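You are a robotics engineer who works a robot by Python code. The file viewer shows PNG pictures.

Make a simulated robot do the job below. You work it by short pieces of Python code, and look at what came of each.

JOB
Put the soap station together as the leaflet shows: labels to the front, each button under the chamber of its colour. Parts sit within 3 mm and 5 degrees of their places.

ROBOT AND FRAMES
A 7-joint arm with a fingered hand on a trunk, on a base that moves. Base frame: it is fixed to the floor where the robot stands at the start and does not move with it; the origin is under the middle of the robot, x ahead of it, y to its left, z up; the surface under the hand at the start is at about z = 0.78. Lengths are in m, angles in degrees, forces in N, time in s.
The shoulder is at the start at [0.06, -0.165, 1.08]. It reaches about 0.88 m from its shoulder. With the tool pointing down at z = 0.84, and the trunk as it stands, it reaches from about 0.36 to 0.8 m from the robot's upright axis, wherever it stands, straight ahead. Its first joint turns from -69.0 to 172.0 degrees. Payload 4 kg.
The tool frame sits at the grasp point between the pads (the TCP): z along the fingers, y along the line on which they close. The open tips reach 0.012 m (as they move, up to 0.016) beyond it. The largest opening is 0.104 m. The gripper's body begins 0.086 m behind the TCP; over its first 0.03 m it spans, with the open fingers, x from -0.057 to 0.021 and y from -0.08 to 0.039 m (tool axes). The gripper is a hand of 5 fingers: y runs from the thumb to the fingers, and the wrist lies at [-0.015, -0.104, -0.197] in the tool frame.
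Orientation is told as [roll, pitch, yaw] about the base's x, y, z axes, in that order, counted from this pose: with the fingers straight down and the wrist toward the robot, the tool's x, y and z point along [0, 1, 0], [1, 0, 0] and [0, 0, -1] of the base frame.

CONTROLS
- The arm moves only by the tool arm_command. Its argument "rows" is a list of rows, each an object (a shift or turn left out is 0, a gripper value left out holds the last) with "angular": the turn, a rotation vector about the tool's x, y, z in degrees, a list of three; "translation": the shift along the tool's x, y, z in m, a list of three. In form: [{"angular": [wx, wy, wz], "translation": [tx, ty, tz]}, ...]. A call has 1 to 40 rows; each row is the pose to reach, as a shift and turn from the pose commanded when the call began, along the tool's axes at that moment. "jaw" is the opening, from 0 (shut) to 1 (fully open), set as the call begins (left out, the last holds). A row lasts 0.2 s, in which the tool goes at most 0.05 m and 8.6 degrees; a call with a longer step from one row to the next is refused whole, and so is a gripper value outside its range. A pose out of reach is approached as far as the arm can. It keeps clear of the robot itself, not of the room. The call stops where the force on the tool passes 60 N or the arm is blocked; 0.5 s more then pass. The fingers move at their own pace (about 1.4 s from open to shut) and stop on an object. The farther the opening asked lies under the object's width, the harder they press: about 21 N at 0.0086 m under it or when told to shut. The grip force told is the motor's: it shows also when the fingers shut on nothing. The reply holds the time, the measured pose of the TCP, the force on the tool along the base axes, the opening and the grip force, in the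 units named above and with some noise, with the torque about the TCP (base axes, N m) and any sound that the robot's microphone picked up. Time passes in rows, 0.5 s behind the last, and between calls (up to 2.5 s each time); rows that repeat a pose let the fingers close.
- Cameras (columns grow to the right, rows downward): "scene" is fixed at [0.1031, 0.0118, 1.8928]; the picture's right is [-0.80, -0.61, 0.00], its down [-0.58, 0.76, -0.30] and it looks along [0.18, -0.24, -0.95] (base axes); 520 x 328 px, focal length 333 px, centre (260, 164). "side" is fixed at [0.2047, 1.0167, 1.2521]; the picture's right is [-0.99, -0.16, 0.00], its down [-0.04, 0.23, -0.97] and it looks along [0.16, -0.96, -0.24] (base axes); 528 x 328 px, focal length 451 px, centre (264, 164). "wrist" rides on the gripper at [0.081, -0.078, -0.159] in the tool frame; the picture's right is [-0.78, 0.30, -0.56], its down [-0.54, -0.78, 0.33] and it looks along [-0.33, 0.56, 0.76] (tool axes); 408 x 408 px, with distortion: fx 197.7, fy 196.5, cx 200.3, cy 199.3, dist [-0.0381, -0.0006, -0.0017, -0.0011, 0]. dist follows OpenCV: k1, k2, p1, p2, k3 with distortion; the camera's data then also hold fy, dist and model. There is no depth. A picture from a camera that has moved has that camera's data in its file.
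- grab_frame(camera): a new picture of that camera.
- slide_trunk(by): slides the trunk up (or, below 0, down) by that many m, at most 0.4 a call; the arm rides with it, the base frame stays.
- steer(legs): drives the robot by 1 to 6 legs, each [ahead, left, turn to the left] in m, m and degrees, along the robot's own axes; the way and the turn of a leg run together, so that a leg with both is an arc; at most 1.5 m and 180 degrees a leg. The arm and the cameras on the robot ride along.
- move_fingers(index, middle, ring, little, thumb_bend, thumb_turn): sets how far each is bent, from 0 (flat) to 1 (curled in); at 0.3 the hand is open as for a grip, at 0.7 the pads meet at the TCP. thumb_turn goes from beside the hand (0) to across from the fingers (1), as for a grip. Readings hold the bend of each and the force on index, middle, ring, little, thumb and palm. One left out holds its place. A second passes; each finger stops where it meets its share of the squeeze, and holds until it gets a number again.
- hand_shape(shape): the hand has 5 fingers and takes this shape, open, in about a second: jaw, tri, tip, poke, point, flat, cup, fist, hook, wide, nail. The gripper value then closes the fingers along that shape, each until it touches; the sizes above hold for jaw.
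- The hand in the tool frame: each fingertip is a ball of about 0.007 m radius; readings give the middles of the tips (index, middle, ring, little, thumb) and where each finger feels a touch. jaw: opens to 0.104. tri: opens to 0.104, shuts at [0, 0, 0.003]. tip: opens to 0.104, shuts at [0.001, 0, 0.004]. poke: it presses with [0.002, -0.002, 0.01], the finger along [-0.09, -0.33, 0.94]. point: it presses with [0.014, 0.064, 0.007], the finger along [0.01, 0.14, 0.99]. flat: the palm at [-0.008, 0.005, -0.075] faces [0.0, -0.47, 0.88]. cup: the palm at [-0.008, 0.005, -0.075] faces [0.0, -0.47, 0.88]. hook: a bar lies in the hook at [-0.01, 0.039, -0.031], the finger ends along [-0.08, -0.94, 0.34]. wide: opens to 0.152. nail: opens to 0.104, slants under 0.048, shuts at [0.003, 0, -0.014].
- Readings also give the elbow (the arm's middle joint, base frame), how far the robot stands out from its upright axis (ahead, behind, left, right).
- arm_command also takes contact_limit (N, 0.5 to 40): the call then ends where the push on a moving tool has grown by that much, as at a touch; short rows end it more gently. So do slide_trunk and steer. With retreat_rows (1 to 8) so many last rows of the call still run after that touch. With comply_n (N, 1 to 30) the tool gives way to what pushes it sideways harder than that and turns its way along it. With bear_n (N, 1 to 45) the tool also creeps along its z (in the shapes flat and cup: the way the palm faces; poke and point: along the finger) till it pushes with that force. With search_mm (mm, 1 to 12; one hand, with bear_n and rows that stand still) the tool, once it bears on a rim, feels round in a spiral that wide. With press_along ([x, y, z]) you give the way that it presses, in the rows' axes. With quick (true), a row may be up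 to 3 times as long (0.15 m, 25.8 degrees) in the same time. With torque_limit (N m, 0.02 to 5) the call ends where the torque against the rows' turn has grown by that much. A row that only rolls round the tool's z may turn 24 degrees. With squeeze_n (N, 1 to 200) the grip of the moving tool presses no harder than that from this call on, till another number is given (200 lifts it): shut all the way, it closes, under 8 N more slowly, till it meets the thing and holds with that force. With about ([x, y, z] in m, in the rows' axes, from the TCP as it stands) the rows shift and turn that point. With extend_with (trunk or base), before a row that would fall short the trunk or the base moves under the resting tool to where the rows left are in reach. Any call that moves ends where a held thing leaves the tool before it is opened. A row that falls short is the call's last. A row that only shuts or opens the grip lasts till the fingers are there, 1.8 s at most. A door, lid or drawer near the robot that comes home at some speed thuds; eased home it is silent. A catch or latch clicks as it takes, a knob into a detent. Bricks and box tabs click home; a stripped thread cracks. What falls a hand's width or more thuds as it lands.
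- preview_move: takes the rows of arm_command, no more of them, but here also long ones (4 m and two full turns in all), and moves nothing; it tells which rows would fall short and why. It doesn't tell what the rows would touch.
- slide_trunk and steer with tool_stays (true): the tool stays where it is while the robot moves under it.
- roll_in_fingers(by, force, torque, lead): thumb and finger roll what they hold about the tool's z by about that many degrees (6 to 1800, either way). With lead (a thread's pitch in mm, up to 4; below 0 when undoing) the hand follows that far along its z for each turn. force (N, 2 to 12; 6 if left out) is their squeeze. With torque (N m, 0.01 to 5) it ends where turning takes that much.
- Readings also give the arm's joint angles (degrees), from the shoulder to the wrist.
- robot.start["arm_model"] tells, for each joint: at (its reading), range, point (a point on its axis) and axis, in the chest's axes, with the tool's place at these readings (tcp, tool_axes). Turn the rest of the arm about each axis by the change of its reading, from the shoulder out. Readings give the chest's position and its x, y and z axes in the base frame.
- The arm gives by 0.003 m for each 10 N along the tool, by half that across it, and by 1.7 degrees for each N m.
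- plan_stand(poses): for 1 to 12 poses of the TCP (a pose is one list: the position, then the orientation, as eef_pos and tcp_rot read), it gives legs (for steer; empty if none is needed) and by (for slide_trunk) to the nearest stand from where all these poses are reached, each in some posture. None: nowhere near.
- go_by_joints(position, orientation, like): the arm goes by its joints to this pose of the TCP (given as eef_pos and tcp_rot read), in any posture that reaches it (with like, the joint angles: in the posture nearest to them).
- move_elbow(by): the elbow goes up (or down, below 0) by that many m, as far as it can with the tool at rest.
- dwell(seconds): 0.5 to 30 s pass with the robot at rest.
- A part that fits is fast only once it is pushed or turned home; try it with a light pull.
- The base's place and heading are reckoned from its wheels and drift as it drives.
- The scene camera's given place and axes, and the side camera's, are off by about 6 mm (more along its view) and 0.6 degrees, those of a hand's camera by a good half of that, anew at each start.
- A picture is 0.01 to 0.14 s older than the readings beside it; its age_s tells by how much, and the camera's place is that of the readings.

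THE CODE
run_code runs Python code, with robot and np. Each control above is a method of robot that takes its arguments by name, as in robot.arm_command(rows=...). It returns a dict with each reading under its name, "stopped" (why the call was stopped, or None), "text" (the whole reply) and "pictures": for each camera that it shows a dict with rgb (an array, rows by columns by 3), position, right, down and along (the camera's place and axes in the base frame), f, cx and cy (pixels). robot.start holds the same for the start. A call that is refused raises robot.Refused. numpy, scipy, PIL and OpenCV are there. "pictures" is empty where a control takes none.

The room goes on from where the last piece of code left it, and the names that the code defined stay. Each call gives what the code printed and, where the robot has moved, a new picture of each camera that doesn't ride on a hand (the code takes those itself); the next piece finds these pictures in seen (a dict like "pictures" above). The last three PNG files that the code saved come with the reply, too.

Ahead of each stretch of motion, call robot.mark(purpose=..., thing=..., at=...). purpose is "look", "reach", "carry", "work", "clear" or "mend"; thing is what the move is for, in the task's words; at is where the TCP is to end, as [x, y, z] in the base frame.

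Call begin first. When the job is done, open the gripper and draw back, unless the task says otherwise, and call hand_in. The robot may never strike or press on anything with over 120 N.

Request:
begin()

```text
The code runs in /workdir/runs/start0.
time_s: 0.0
eef_pos: [0.3034, -0.4256, 1.1088]
tcp_rot: [0.1, 0.0, 0.1]
ft_force: [0.2, 0.0, 0.6]
ft_torque: [-0.03, -0.01, 0.01]
finger_gap: 0.1037
grip_force: 0.1
shape: jaw
bend: [0.3, 0.3, 0.3, 0.3, 0.3, 0.97]
finger forces: [0.0, 0.1, 0.0, 0.0, 0.0, 0.0]
fingertips: [[0.0066, 0.0577, 0.003], [-0.0109, 0.0588, 0.0039], [-0.0281, 0.0599, -0.0002], [-0.0429, 0.0568, -0.019], [0.0002, -0.0583, 0.0023]]
joint angles: [-11.3, 78.1, 73.1, 117.0, 93.8, -115.1, 17.1]
elbow: [0.055, -0.5002, 1.0277]
trunk travel left (down, up): [-0.575, 0.335]
robot x, y, heading: [-0.0001, 0.0011, 0.2]
stands out: [0.38, 0.24, 0.24, 0.568]
chest position: [-0.0002, -0.0047, 1.0802]
chest axes: [[1.0, 0.0, -0.0007], [0.0, 1.0, 0.0041], [0.0007, -0.0041, 1.0]]
at 0 s; pictures: scene, side
```

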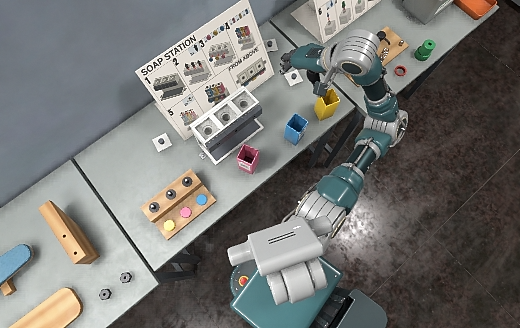

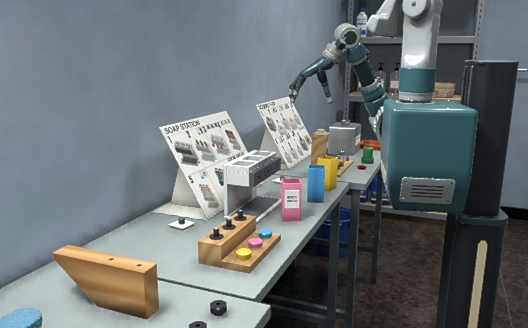

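```python
from PIL import Image
import cv2
print(robot.start.keys())
print(robot.start['arm_model'])
for k,p in robot.start['pictures'].items():
    print(k,{a:b for a,b in p.items() if a!='rgb'})
def save(name,rgb,s=3,box=None):
    im=Image.fromarray(np.asarray(rgb).astype(np.uint8))
    if box: im=im.crop(box)
    im=im.resize((int(im.width*s),int(im.height*s)),Image.BICUBIC); im.save(name)
P=robot.start['pictures']
save('a.png',P['scene']['rgb'],6,(120,0,360,250))
save('b.png',P['side']['rgb'],6,(140,90,380,290))
w=robot.grab_frame(camera='wrist')
print(w.keys()); print(w['text'])
print({a:b for a,b in w['pictures']['wrist'].items() if a!='rgb'})
save('c.png',w['pictures']['wrist']['rgb'],3)
```

```text
dict_keys(['stopped', 'text', 'time_s', 'eef_pos', 'tcp_rot', 'ft_force', 'ft_torque', 'finger_gap', 'grip_force', 'shape', 'bend', 'finger forces', 'fingertips', 'joint angles', 'elbow', 'trunk travel left (down, up)', 'robot x, y, heading', 'stands out', 'chest position', 'chest axes', 'pictures', 'arm_model'])
{'at': [-11.33, 78.12, 73.15, 117.03, 93.83, -115.12, 17.13], 'range': [[-66.0, 170.0], [-23.0, 147.0], [-147.0, 147.0], [2.0, 144.0], [-164.0, 164.0], [-115.0, 115.0], [-172.0, 172.0]], 'point': [[0.0593, -0.0906, 0.0003], [0.0593, -0.1606, 0.0006], [0.0552, -0.2605, -0.0196], [0.0549, -0.4974, -0.0494], [0.103, -0.4887, 0.0428], [0.1977, -0.4294, 0.2295], [0.2308, -0.4297, 0.1856]], 'axis': [[0.0, -1.0, 0.0041], [-0.9806, 0.0008, 0.1959], [-0.0403, -0.9794, -0.1979], [-0.8829, -0.0578, 0.4659], [0.435, 0.2727, 0.8581], [0.2353, -0.9543, 0.1841], [0.6023, -0.0055, -0.7983]], 'slides': [False, False, False, False, False, False, False], 'tcp': [0.3022, -0.4157, 0.0322], 'tool_axes': [[-0.0001, 1.0, -0.007], [1.0, 0.0001, 0.0006], [0.0006, -0.007, -1.0]]}
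scene {'position': array([0.1031, 0.0118, 1.8928]), 'right': array([-0.7956, -0.6058,  0.    ]), 'down': array([-0.5785,  0.7598, -0.2966]), 'along': array([ 0.1797, -0.236 , -0.955 ]), 'f': 332.6, 'cx': 260.0, 'cy': 164.0, 'age_s': 0.043}
wrist {'position': array([ 0.2243, -0.3435,  1.2672]), 'right': array([ 0.2954, -0.7775,  0.5551]), 'down': array([-0.7776, -0.5333, -0.333 ]), 'along': array([ 0.5549, -0.3333, -0.7622]), 'f': 197.7, 'cx': 200.3, 'cy': 199.3, 'fy': 196.5, 'dist': array([-0.0381, -0.0006, -0.0017, -0.0011,  0.    ]), 'model': 'radial', 'age_s': 0.038}
side {'position': array([0.2047, 1.0167, 1.2521]), 'right': array([-0.9865, -0.1635,  0.    ]), 'down': array([-0.0387,  0.2336, -0.9716]), 'along': array([ 0.1588, -0.9585, -0.2368]), 'f': 450.6, 'cx': 264.0, 'cy': 164.0, 'age_s': 0.052}
dict_keys(['stopped', 'text', 'taken', 'pictures'])
taken
{'position': array([ 0.2243, -0.3435,  1.2672]), 'right': array([ 0.2954, -0.7775,  0.5551]), 'down': array([-0.7776, -0.5333, -0.333 ]), 'along': array([ 0.5549, -0.3333, -0.7622]), 'f': 197.7, 'cx': 200.3, 'cy': 199.3, 'fy': 196.5, 'dist': array([-0.0381, -0.0006, -0.0017, -0.0011,  0.    ]), 'model': 'radial', 'age_s': 0.038}
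at 0 s; pictures: a.png, b.png, c.png
```

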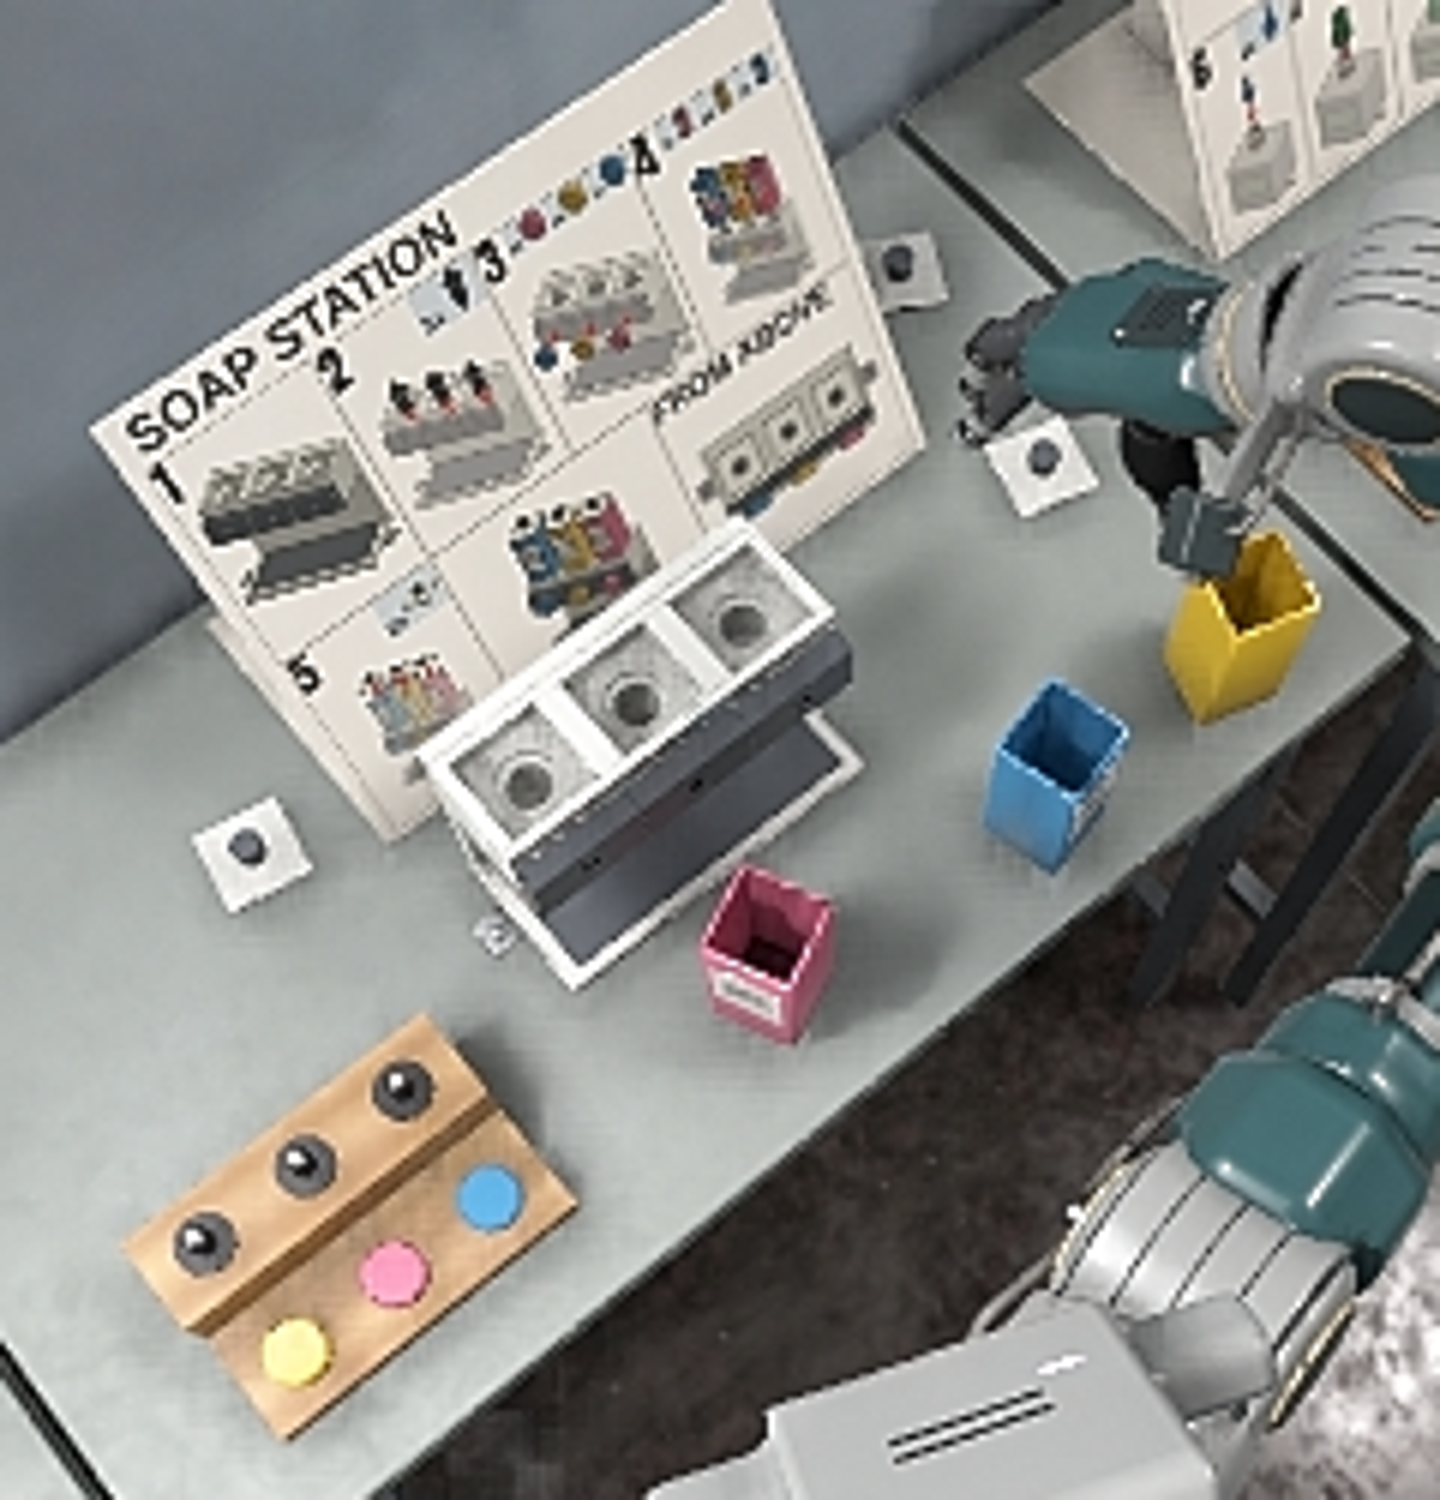

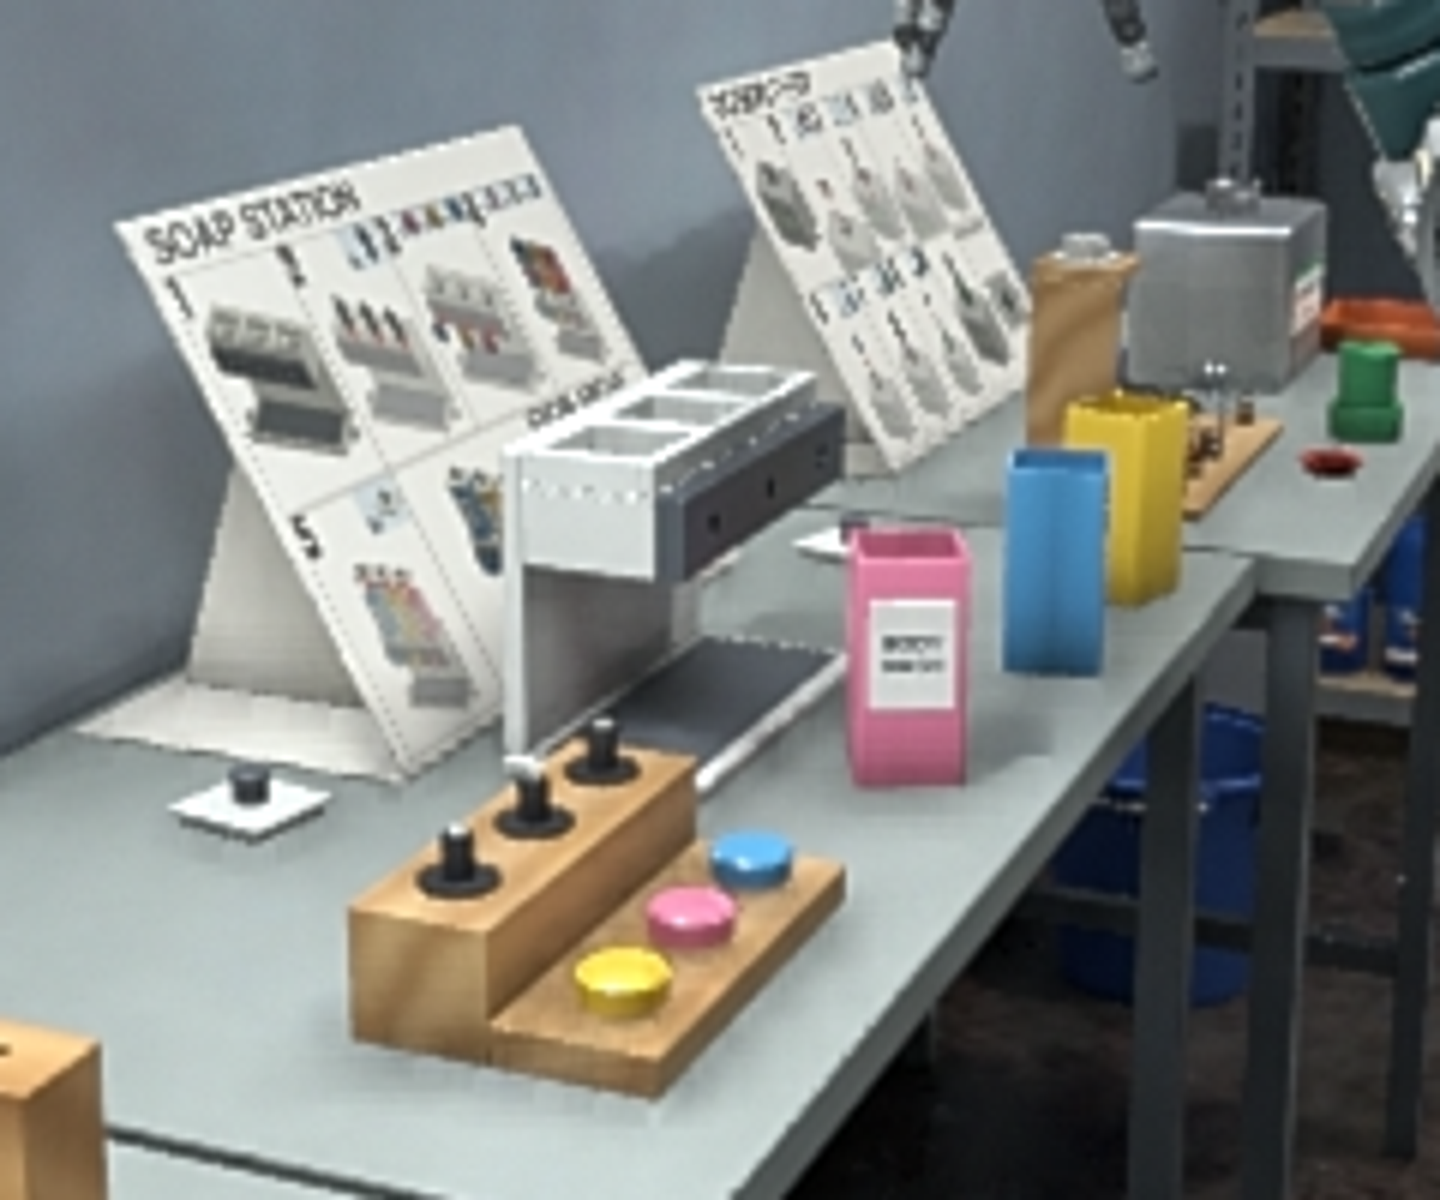

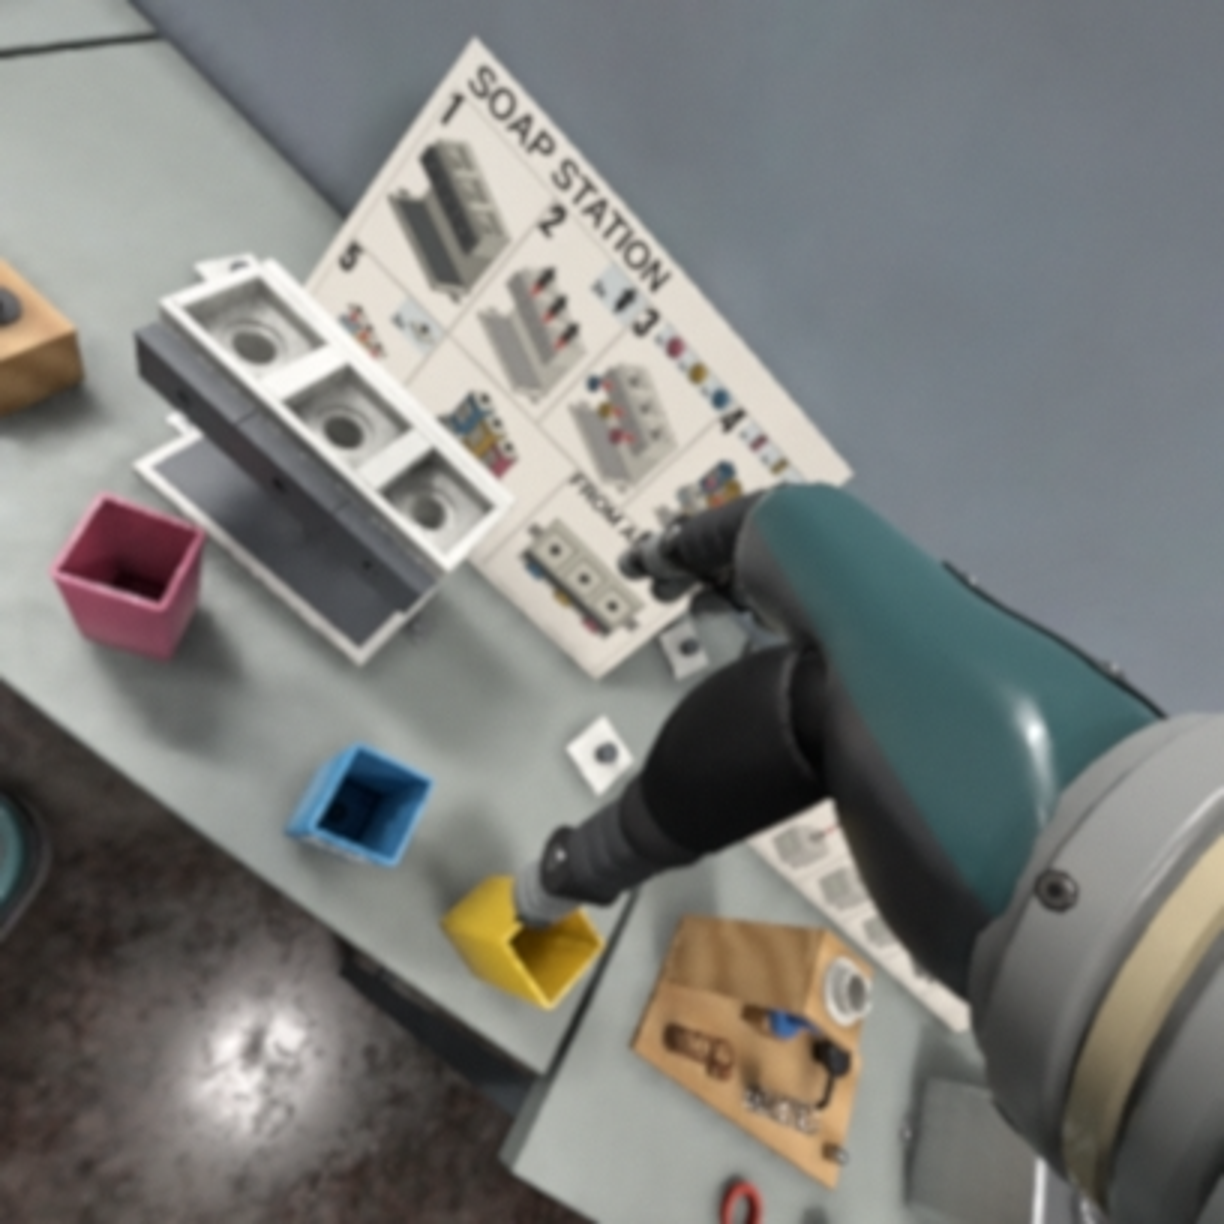

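```python
from scipy.spatial.transform import Rotation as Rot
from scipy.optimize import least_squares
def avg(cam,n=8):
    ims=[];p=None
    for i in range(n):
        p=robot.grab_frame(camera=cam)['pictures'][cam]; ims.append(p['rgb'].astype(float))
    q=dict(p); q['rgb']=np.mean(ims,0); return q
def camR(p):
    R=np.array([p['right'],p['down'],p['along']],float)
    U,_,Vt=np.linalg.svd(R); return U@Vt
def Kd(p):
    K=np.array([[p['f'],0,p['cx']],[0,p.get('fy',p['f']),p['cy']],[0,0,1.]])
    return K,np.array(p.get('dist',np.zeros(5)),float)
def proj(p,X):
    X=np.atleast_2d(np.array(X,float)); K,d=Kd(p)
    Xc=(X-p['position'])@camR(p).T
    uv,_=cv2.projectPoints(Xc,np.zeros(3),np.zeros(3),K,d); return uv.reshape(-1,2)
def ray(p,uv):
    K,d=Kd(p); n=cv2.undistortPoints(np.array(uv,float).reshape(-1,1,2),K,d).reshape(-1,2)
    r=np.c_[n,np.ones(len(n))]@camR(p); return r/np.linalg.norm(r,axis=1,keepdims=True)
def onz(p,uv,z):
    r=ray(p,uv); t=(z-p['position'][2])/r[:,2]; return p['position']+r*t[:,None]
def tri(obs):
    A=np.zeros((3,3));b=np.zeros(3)
    for p,uv in obs:
        r=ray(p,uv)[0]; M=np.eye(3)-np.outer(r,r); A+=M; b+=M@p['position']
    X=np.linalg.solve(A,b)
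    return X,[np.round(proj(p,X)[0]-np.array(uv),1).tolist() for p,uv in obs]
S0=avg('scene',12); D0=avg('side',12); W0=avg('wrist',12)
np.set_printoptions(precision=4,suppress=True,linewidth=160)
from PIL import ImageDraw
def zoom(name,p,box,s=8,pts=None,lines=None,grid=10,gamma=1.0):
    # pixel coords: continuous, pixel i covers [i,i+1)
    rgb=np.clip(np.asarray(p['rgb'],float),0,255)
    if gamma!=1: rgb=255*(rgb/255)**gamma
    im=Image.fromarray(rgb.astype(np.uint8)).crop(box)
    im=im.resize((int(im.width*s),int(im.height*s)),Image.LANCZOS)
    d=ImageDraw.Draw(im)
    if grid:
        for x in range((box[0]//grid+1)*grid,box[2],grid):
            d.line([((x-box[0])*s,0),((x-box[0])*s,8)],fill=(255,0,0)); d.text(((x-box[0])*s+2,8),str(x),fill=(255,0,0))
        for y in range((box[1]//grid+1)*grid,box[3],grid):
            d.line([(0,(y-box[1])*s),(8,(y-box[1])*s)],fill=(255,0,0)); d.text((10,(y-box[1])*s-5),str(y),fill=(255,0,0))
    T=lambda q:((q[0]-box[0])*s,(q[1]-box[1])*s)
    if pts is not None:
        for q in pts:
            x,y=T(q); d.line([(x-5,y),(x+5,y)],fill=(0,255,0)); d.line([(x,y-5),(x,y+5)],fill=(0,255,0))
    if lines is not None:
        for L in lines: d.line([T(q) for q in L],fill=(0,255,0))
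    if name: im.save(name)
    return im
zoom('a.png',S0,(130,0,290,140),9)
zoom('b.png',D0,(150,100,290,235),10)
zoom('c.png',W0,(90,0,300,235),6)
```

```text
at 0 s; pictures: a.png, b.png, c.png
```

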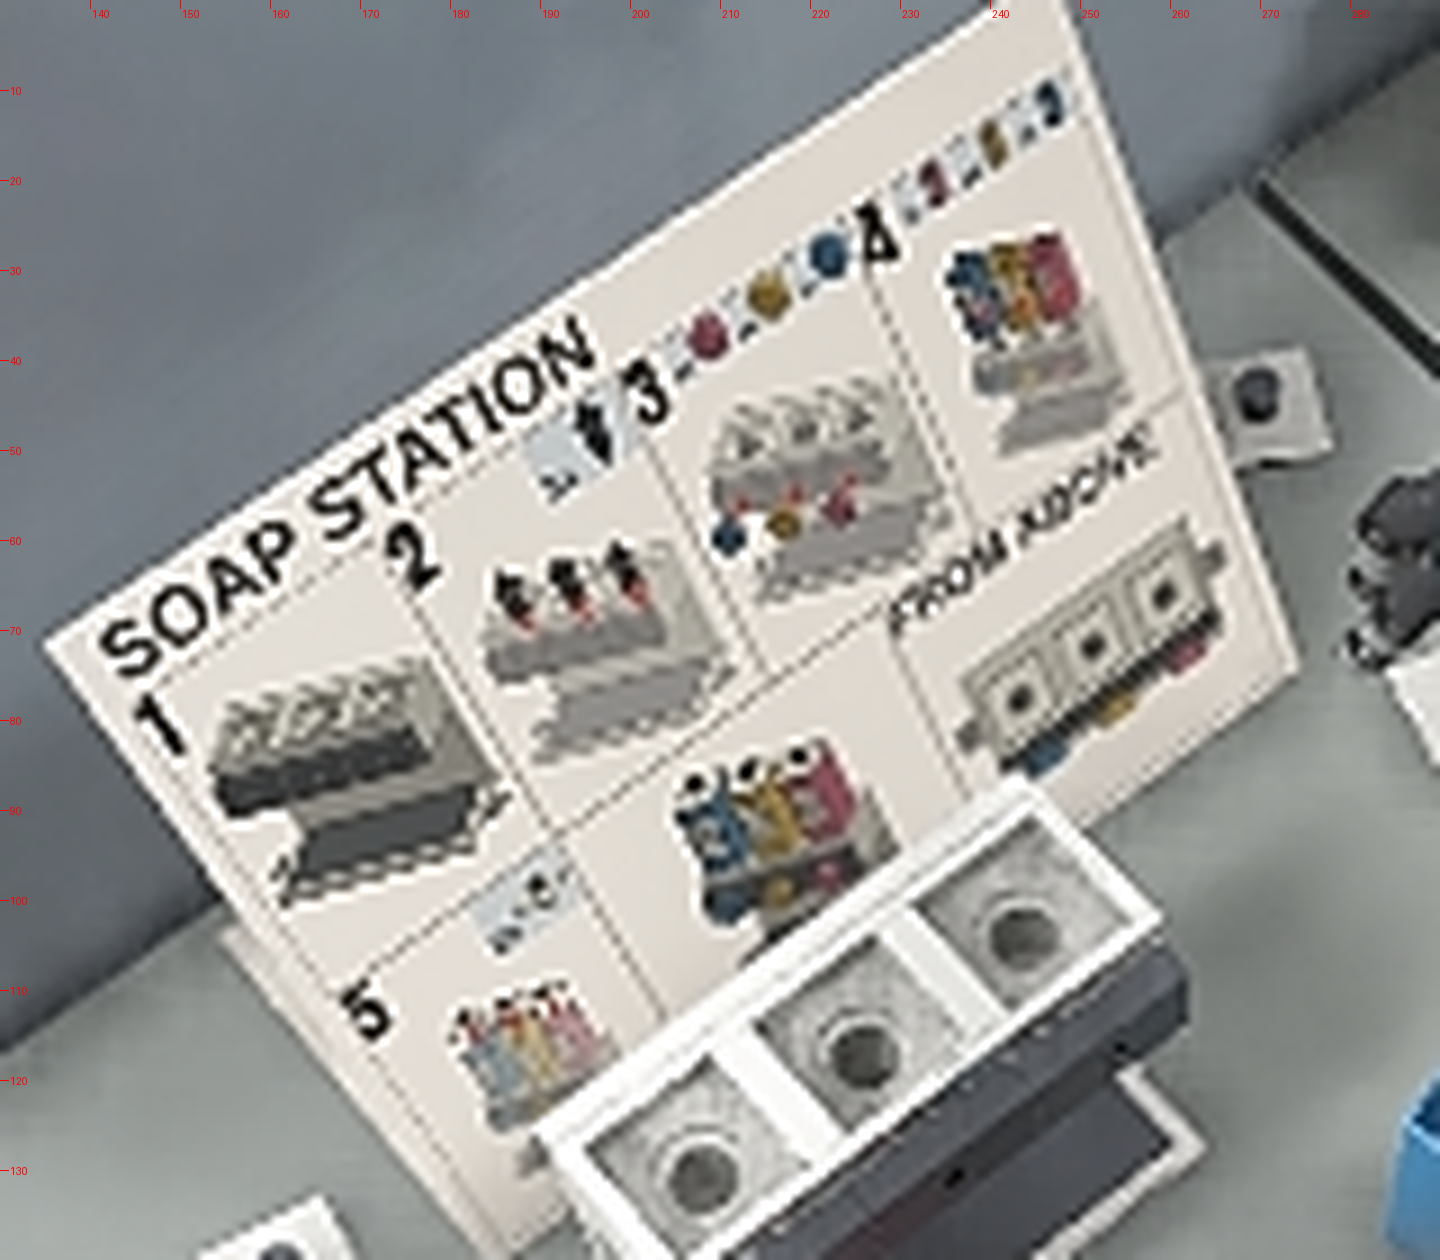

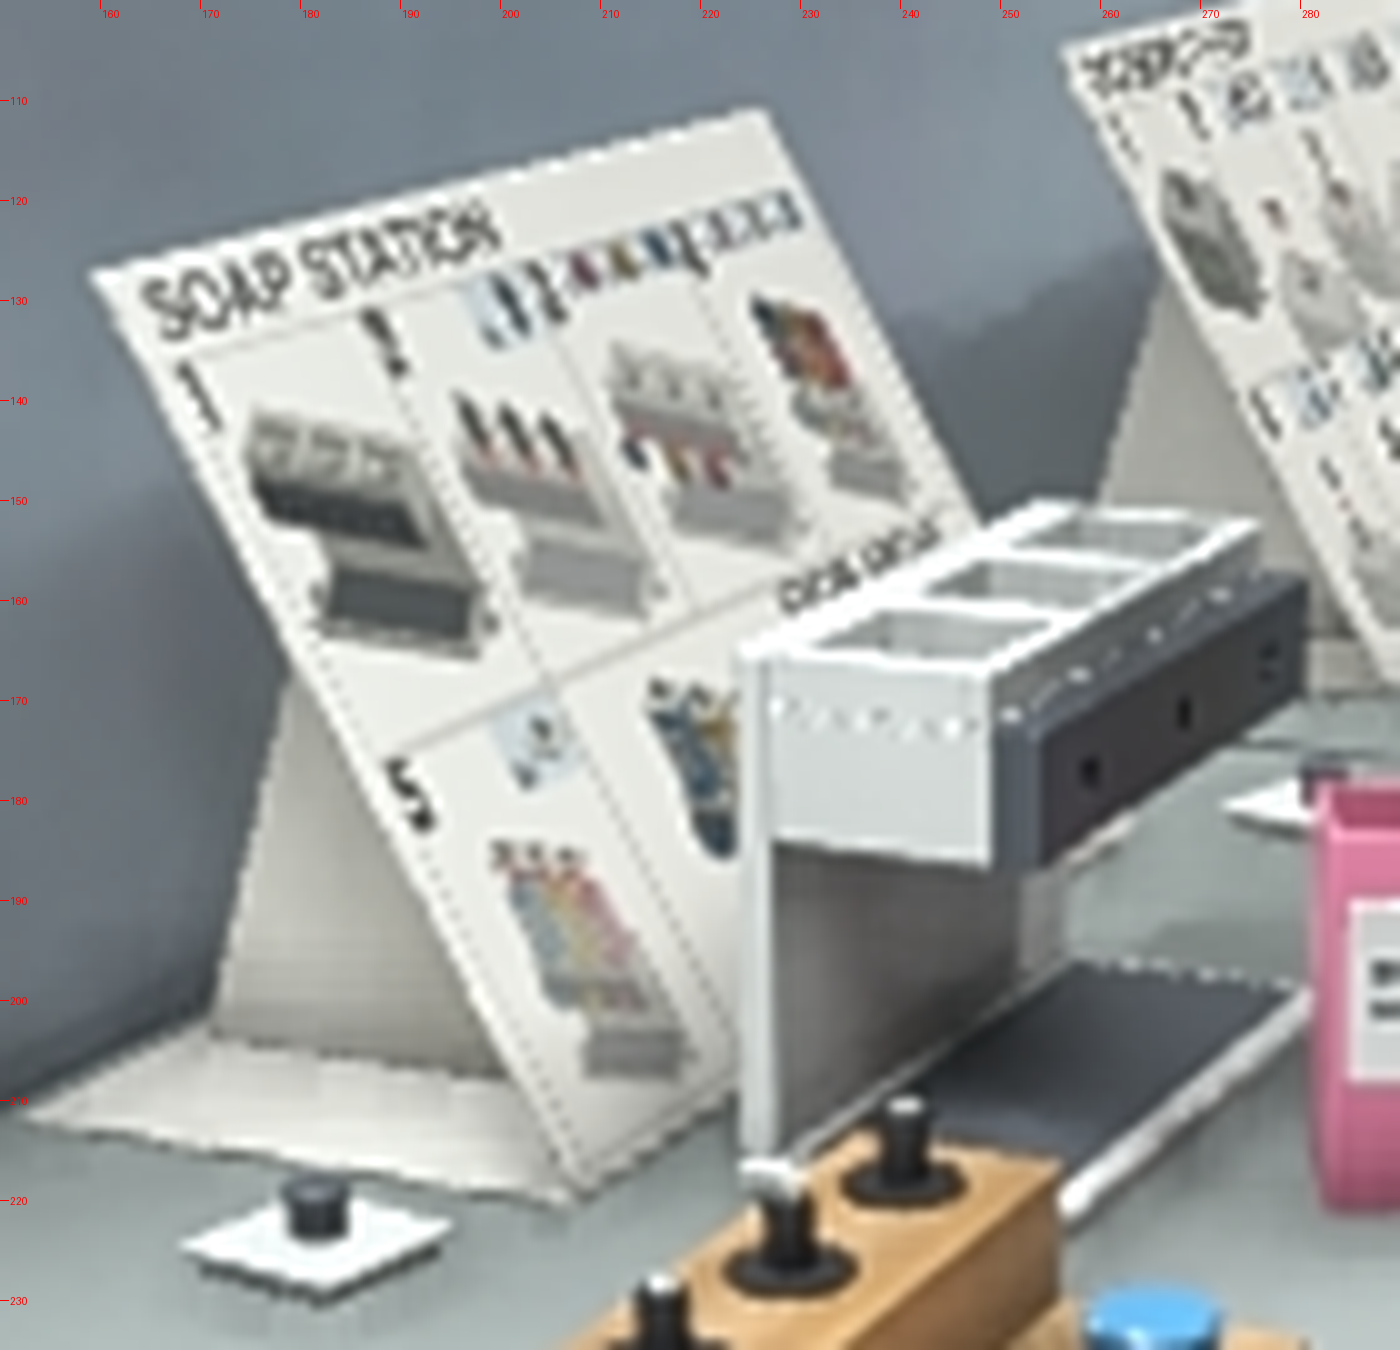

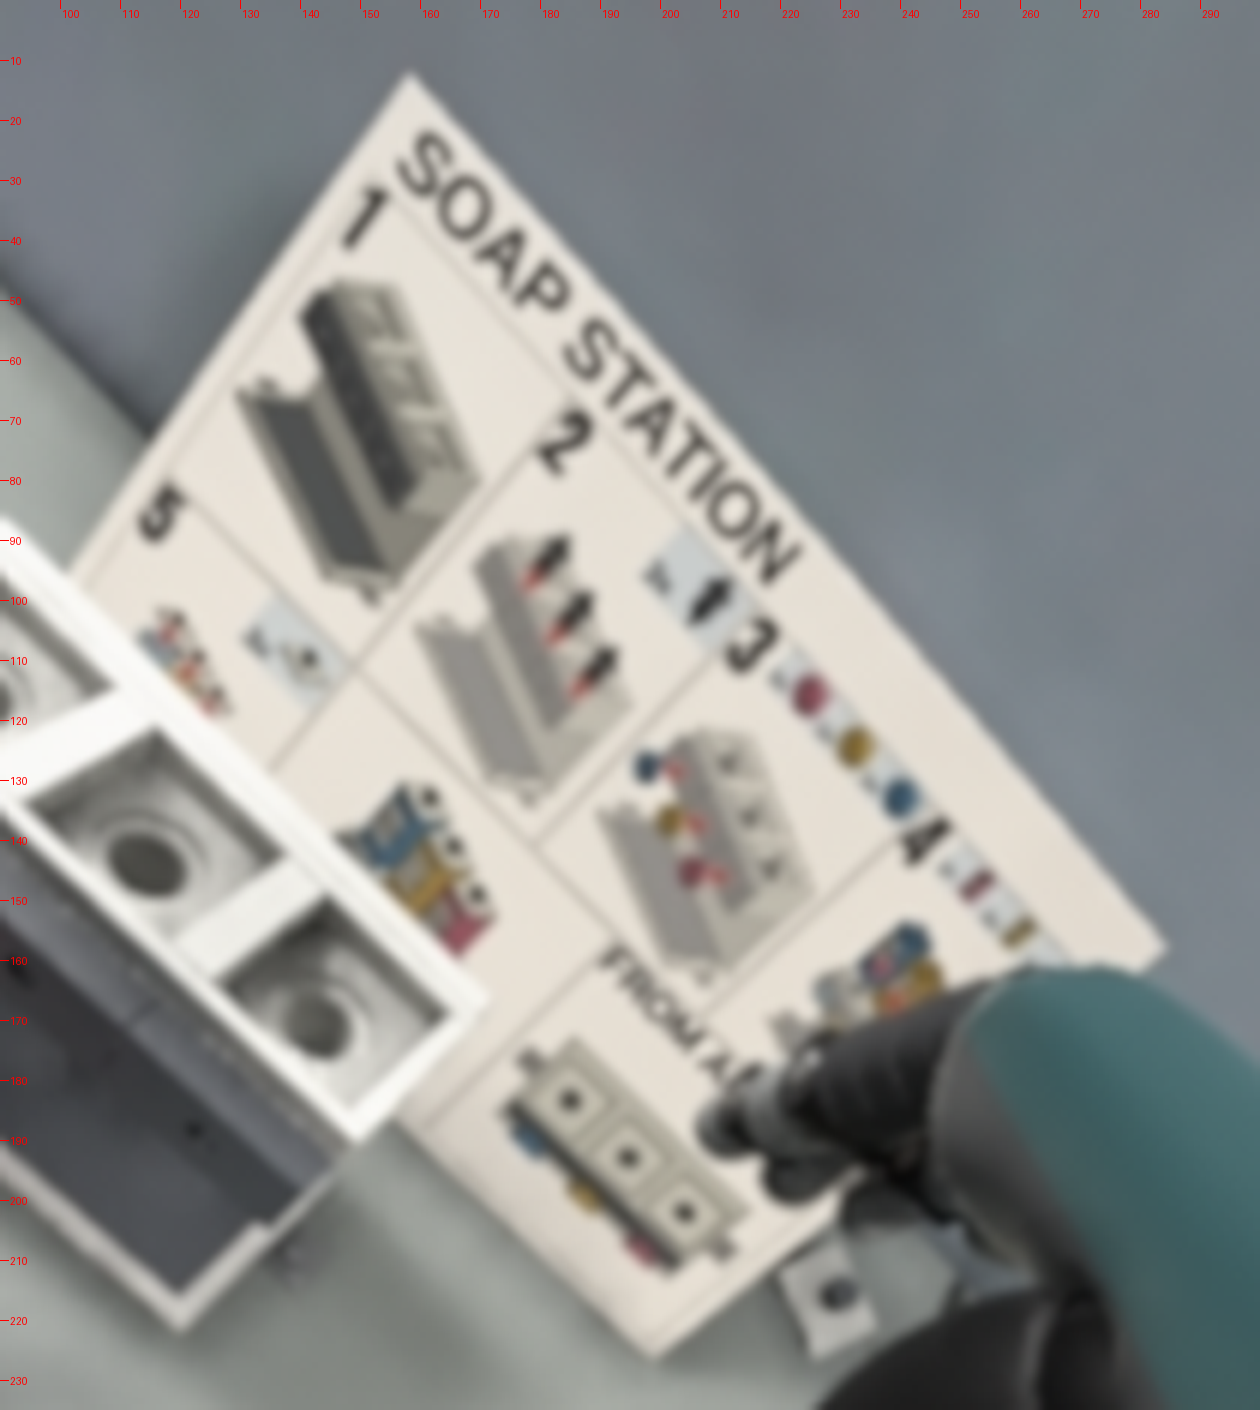

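```python
zoom('a.png',S0,(180,80,280,180),13)
zoom('b.png',D0,(190,140,345,280),9)
zoom('c.png',W0,(10,75,180,230),8)
```

```text
at 0 s; pictures: a.png, b.png, c.png
```

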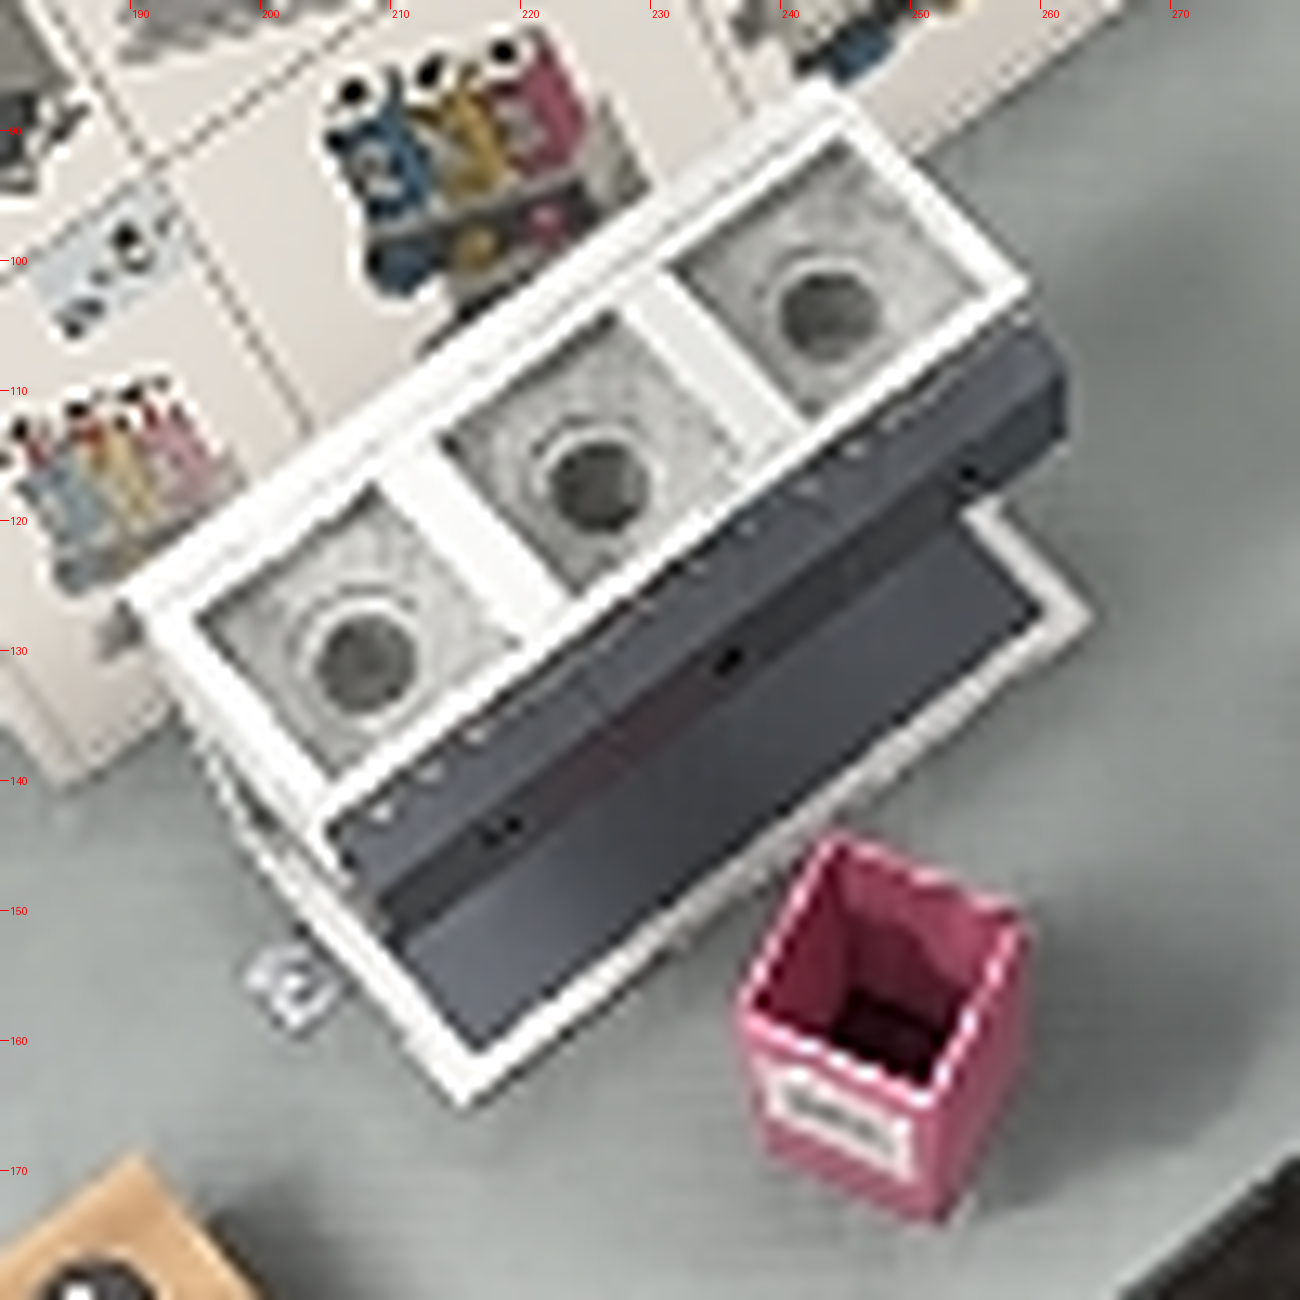

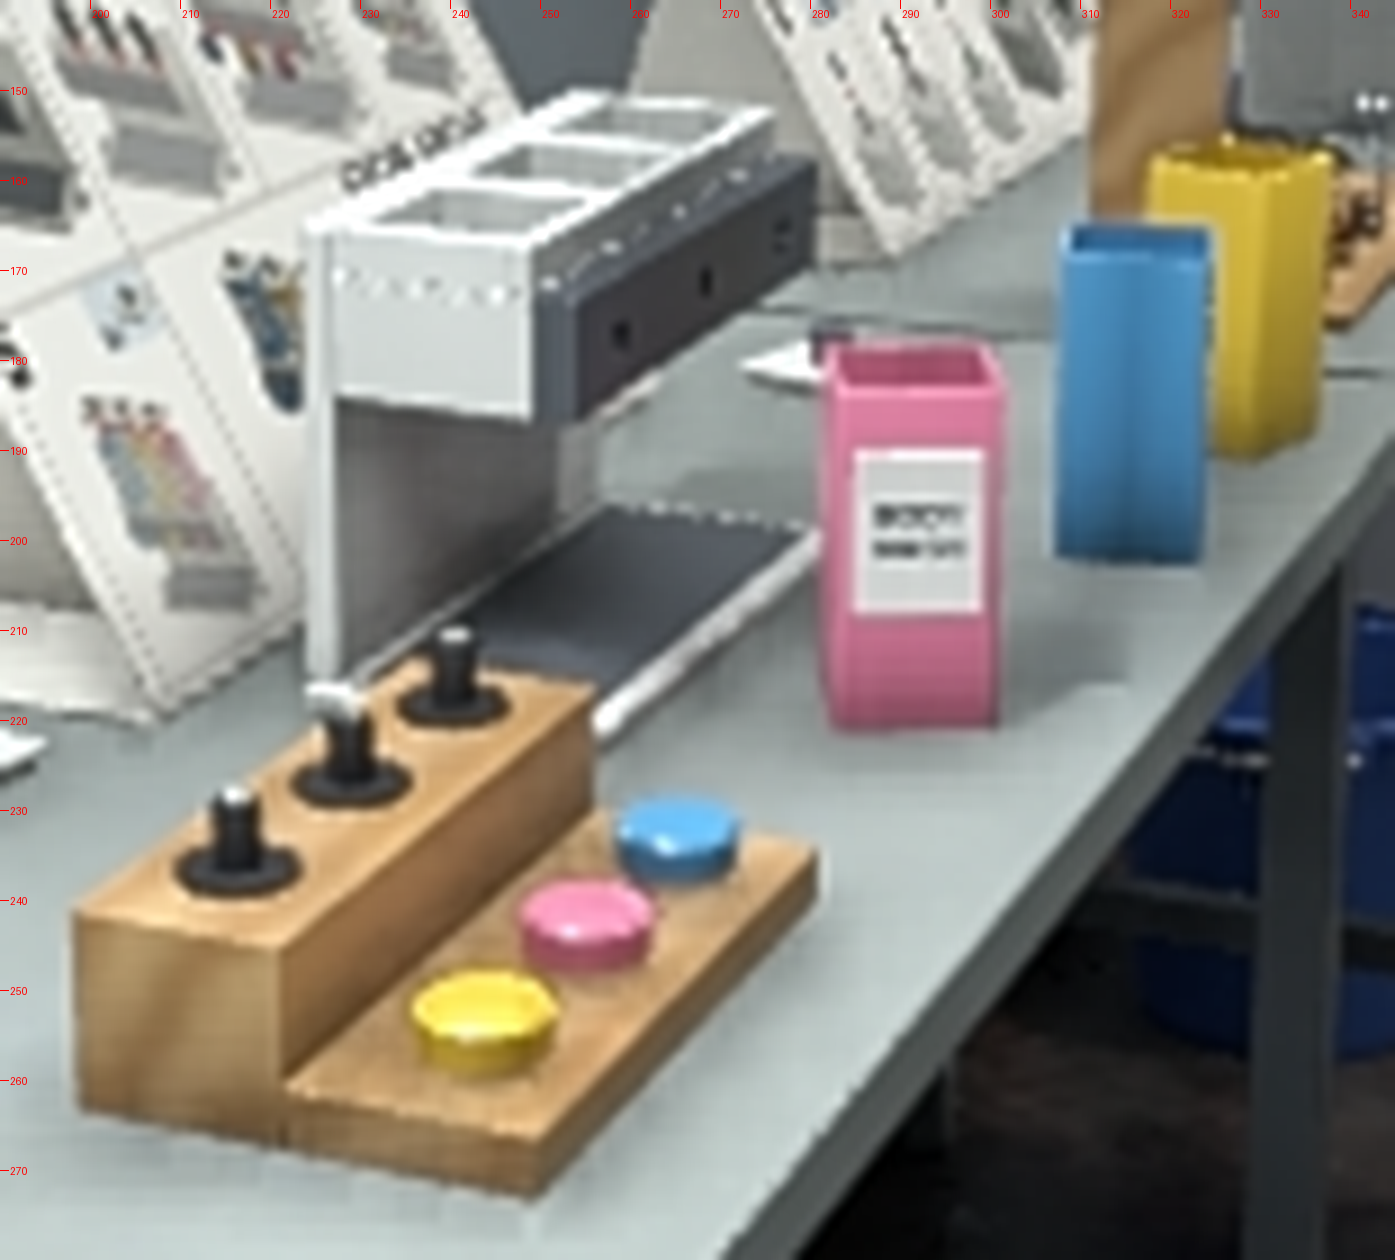

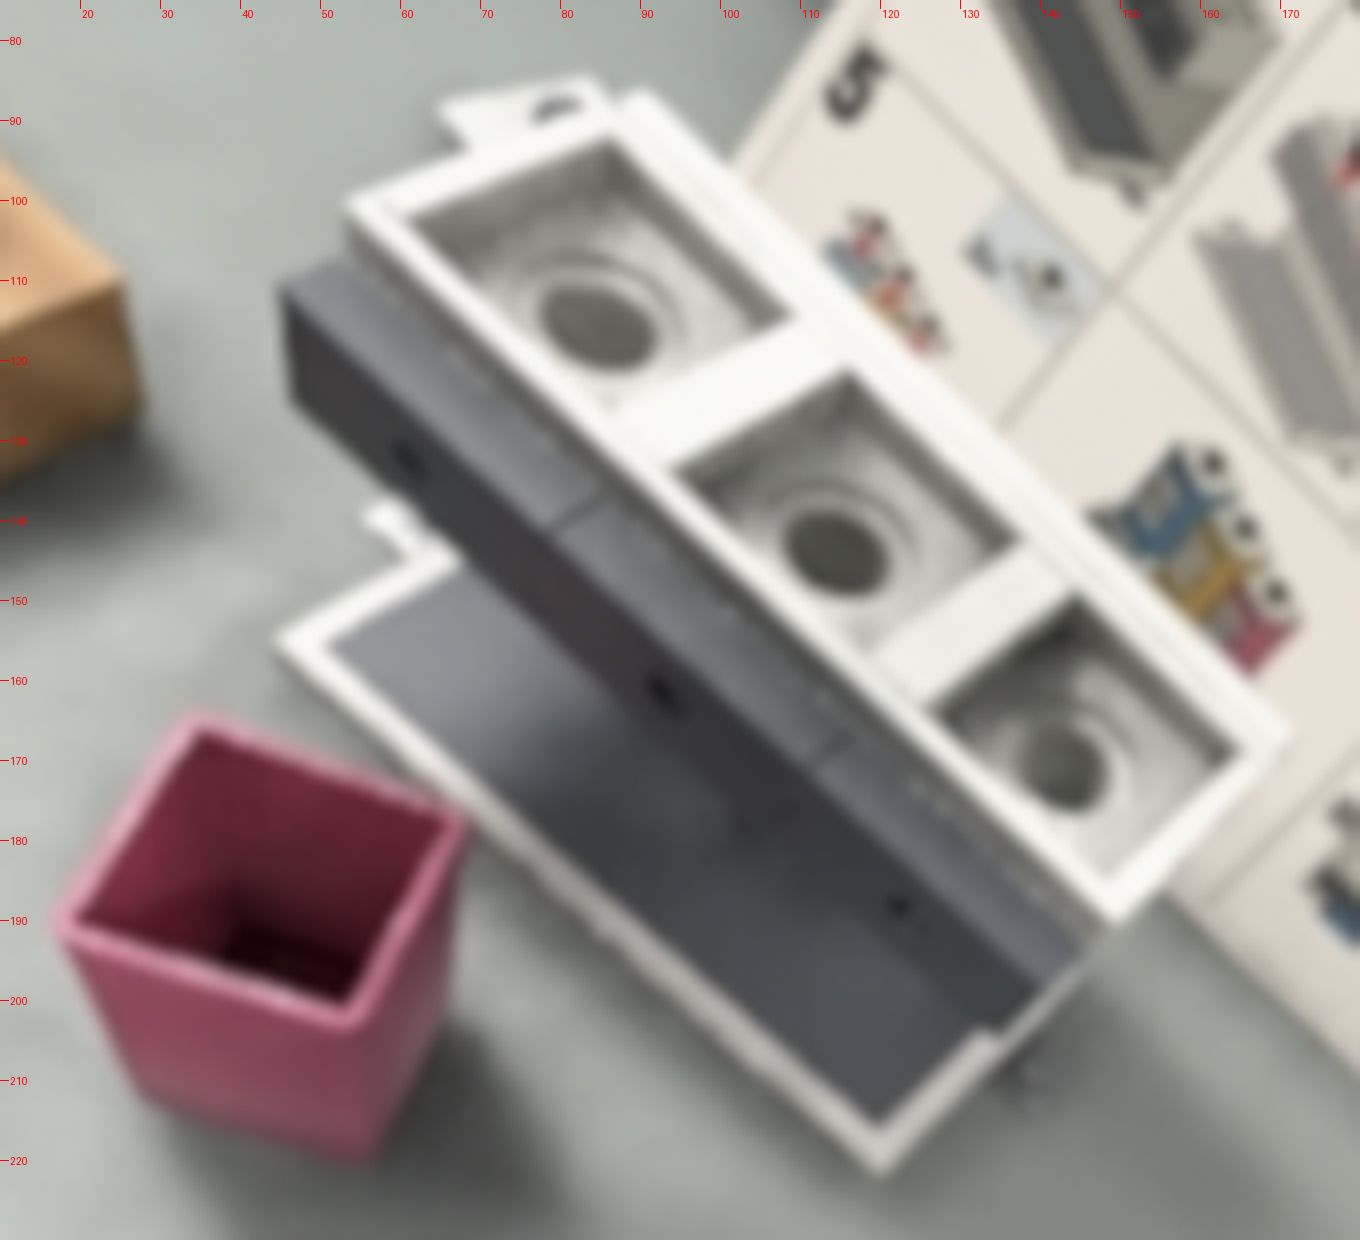

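```python
Z=lambda o,s:(lambda x,y:(o[0]+x/s,o[1]+y/s))
s_=Z((180,80),13); d_=Z((190,140),9); w_=Z((10,75),8)
C={'BL':dict(S=s_(118,592),D=d_(305,222),W=w_(643,86)),
'BR':dict(S=s_(825,80),D=d_(572,92),W=w_(1293,735)),
'FR':dict(S=s_(1030,285),D=d_(773,110),W=w_(1115,925)),
'FL':dict(S=s_(318,835),D=d_(530,245),W=w_(343,205)),
'hL':dict(S=s_(502,828),D=d_(621,332),W=w_(407,458)),
'hM':dict(S=s_(728,660),D=d_(706,281),W=w_(663,692)),
'hR':dict(S=s_(968,473),D=d_(783,233),W=w_(900,907)),
'pFL':dict(S=s_(465,1105),W=w_(272,640)),
'pFR':dict(S=s_(1095,617),W=w_(880,1175)),
'wL':dict(S=s_(366,663),W=w_(598,327)),
'wM':dict(S=s_(599,486),W=w_(837,552)),
'wR':dict(S=s_(829,315),W=w_(1062,768)),
'pk1':dict(S=s_(738,1012),D=d_(826,388),W=w_(55,925)),
'pk2':dict(S=s_(935,1105),D=d_(1005,388),W=w_(355,1030)),
'pk3':dict(S=s_(1030,915),D=d_(990,345),W=w_(468,815)),
'pk4':dict(S=s_(835,830),D=d_(828,345),W=w_(195,712)),
}
cams=dict(S=S0,D=D0,W=W0)
for k,o in C.items():
    X,e=tri([(cams[c],uv) for c,uv in o.items()]); print(k,X,e)
zoom('a.png',S0,(130,125,230,245),11)
zoom('b.png',S0,(255,30,355,155),11)
zoom('c.png',W0,(85,195,245,350),8)
```

```text
BL [ 0.5258 -0.19    0.9495] [[1.4, 0.1], [-2.0, -0.8], [-1.6, 0.5]]
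BR [ 0.478  -0.3965  0.9504] [[0.6, 0.4], [-1.4, -0.8], [-0.8, 1.2]]
FR [ 0.4036 -0.3825  0.9493] [[0.7, 0.6], [-1.8, -0.8], [-0.9, 1.6]]
FL [ 0.4499 -0.1726  0.9483] [[1.4, -0.2], [-2.0, -0.4], [-2.6, 0.2]]
hL [ 0.4275 -0.2048  0.9142] [[1.0, 0.6], [-2.1, -0.9], [-1.2, 1.3]]
hM [ 0.4117 -0.2733  0.9138] [[1.1, 0.3], [-2.2, -0.8], [-1.8, 1.3]]
hR [ 0.3954 -0.3442  0.915 ] [[0.3, 1.1], [-2.1, -1.2], [-0.3, 2.6]]
pFL [ 0.4327 -0.1658  0.7861] [[-0.2, -0.2], [-0.4, 0.3]]
pFR [ 0.3823 -0.379   0.7921] [[-0.2, -0.2], [-0.3, 0.3]]
wL [ 0.4801 -0.2147  0.9272] [[-0.0, -0.1], [-0.2, 0.1]]
wM [ 0.4644 -0.2848  0.9285] [[-0.0, -0.1], [-0.2, 0.1]]
wR [ 0.4477 -0.3547  0.9298] [[-0.0, -0.1], [-0.1, 0.0]]
pk1 [ 0.3448 -0.2095  0.891 ] [[4.8, 2.7], [4.1, 1.6], [10.9, -16.2]]
pk2 [ 0.3143 -0.2448  0.8804] [[4.2, -6.3], [-4.0, 2.2], [-17.8, -0.9]]
pk3 [ 0.3303 -0.2642  0.9084] [[-3.5, -2.0], [-7.0, -4.2], [-13.7, 18.9]]
pk4 [ 0.3594 -0.2315  0.915 ] [[-2.3, 6.3], [-0.2, -3.9], [12.6, 5.3]]
at 0 s; pictures: a.png, b.png, c.png
```

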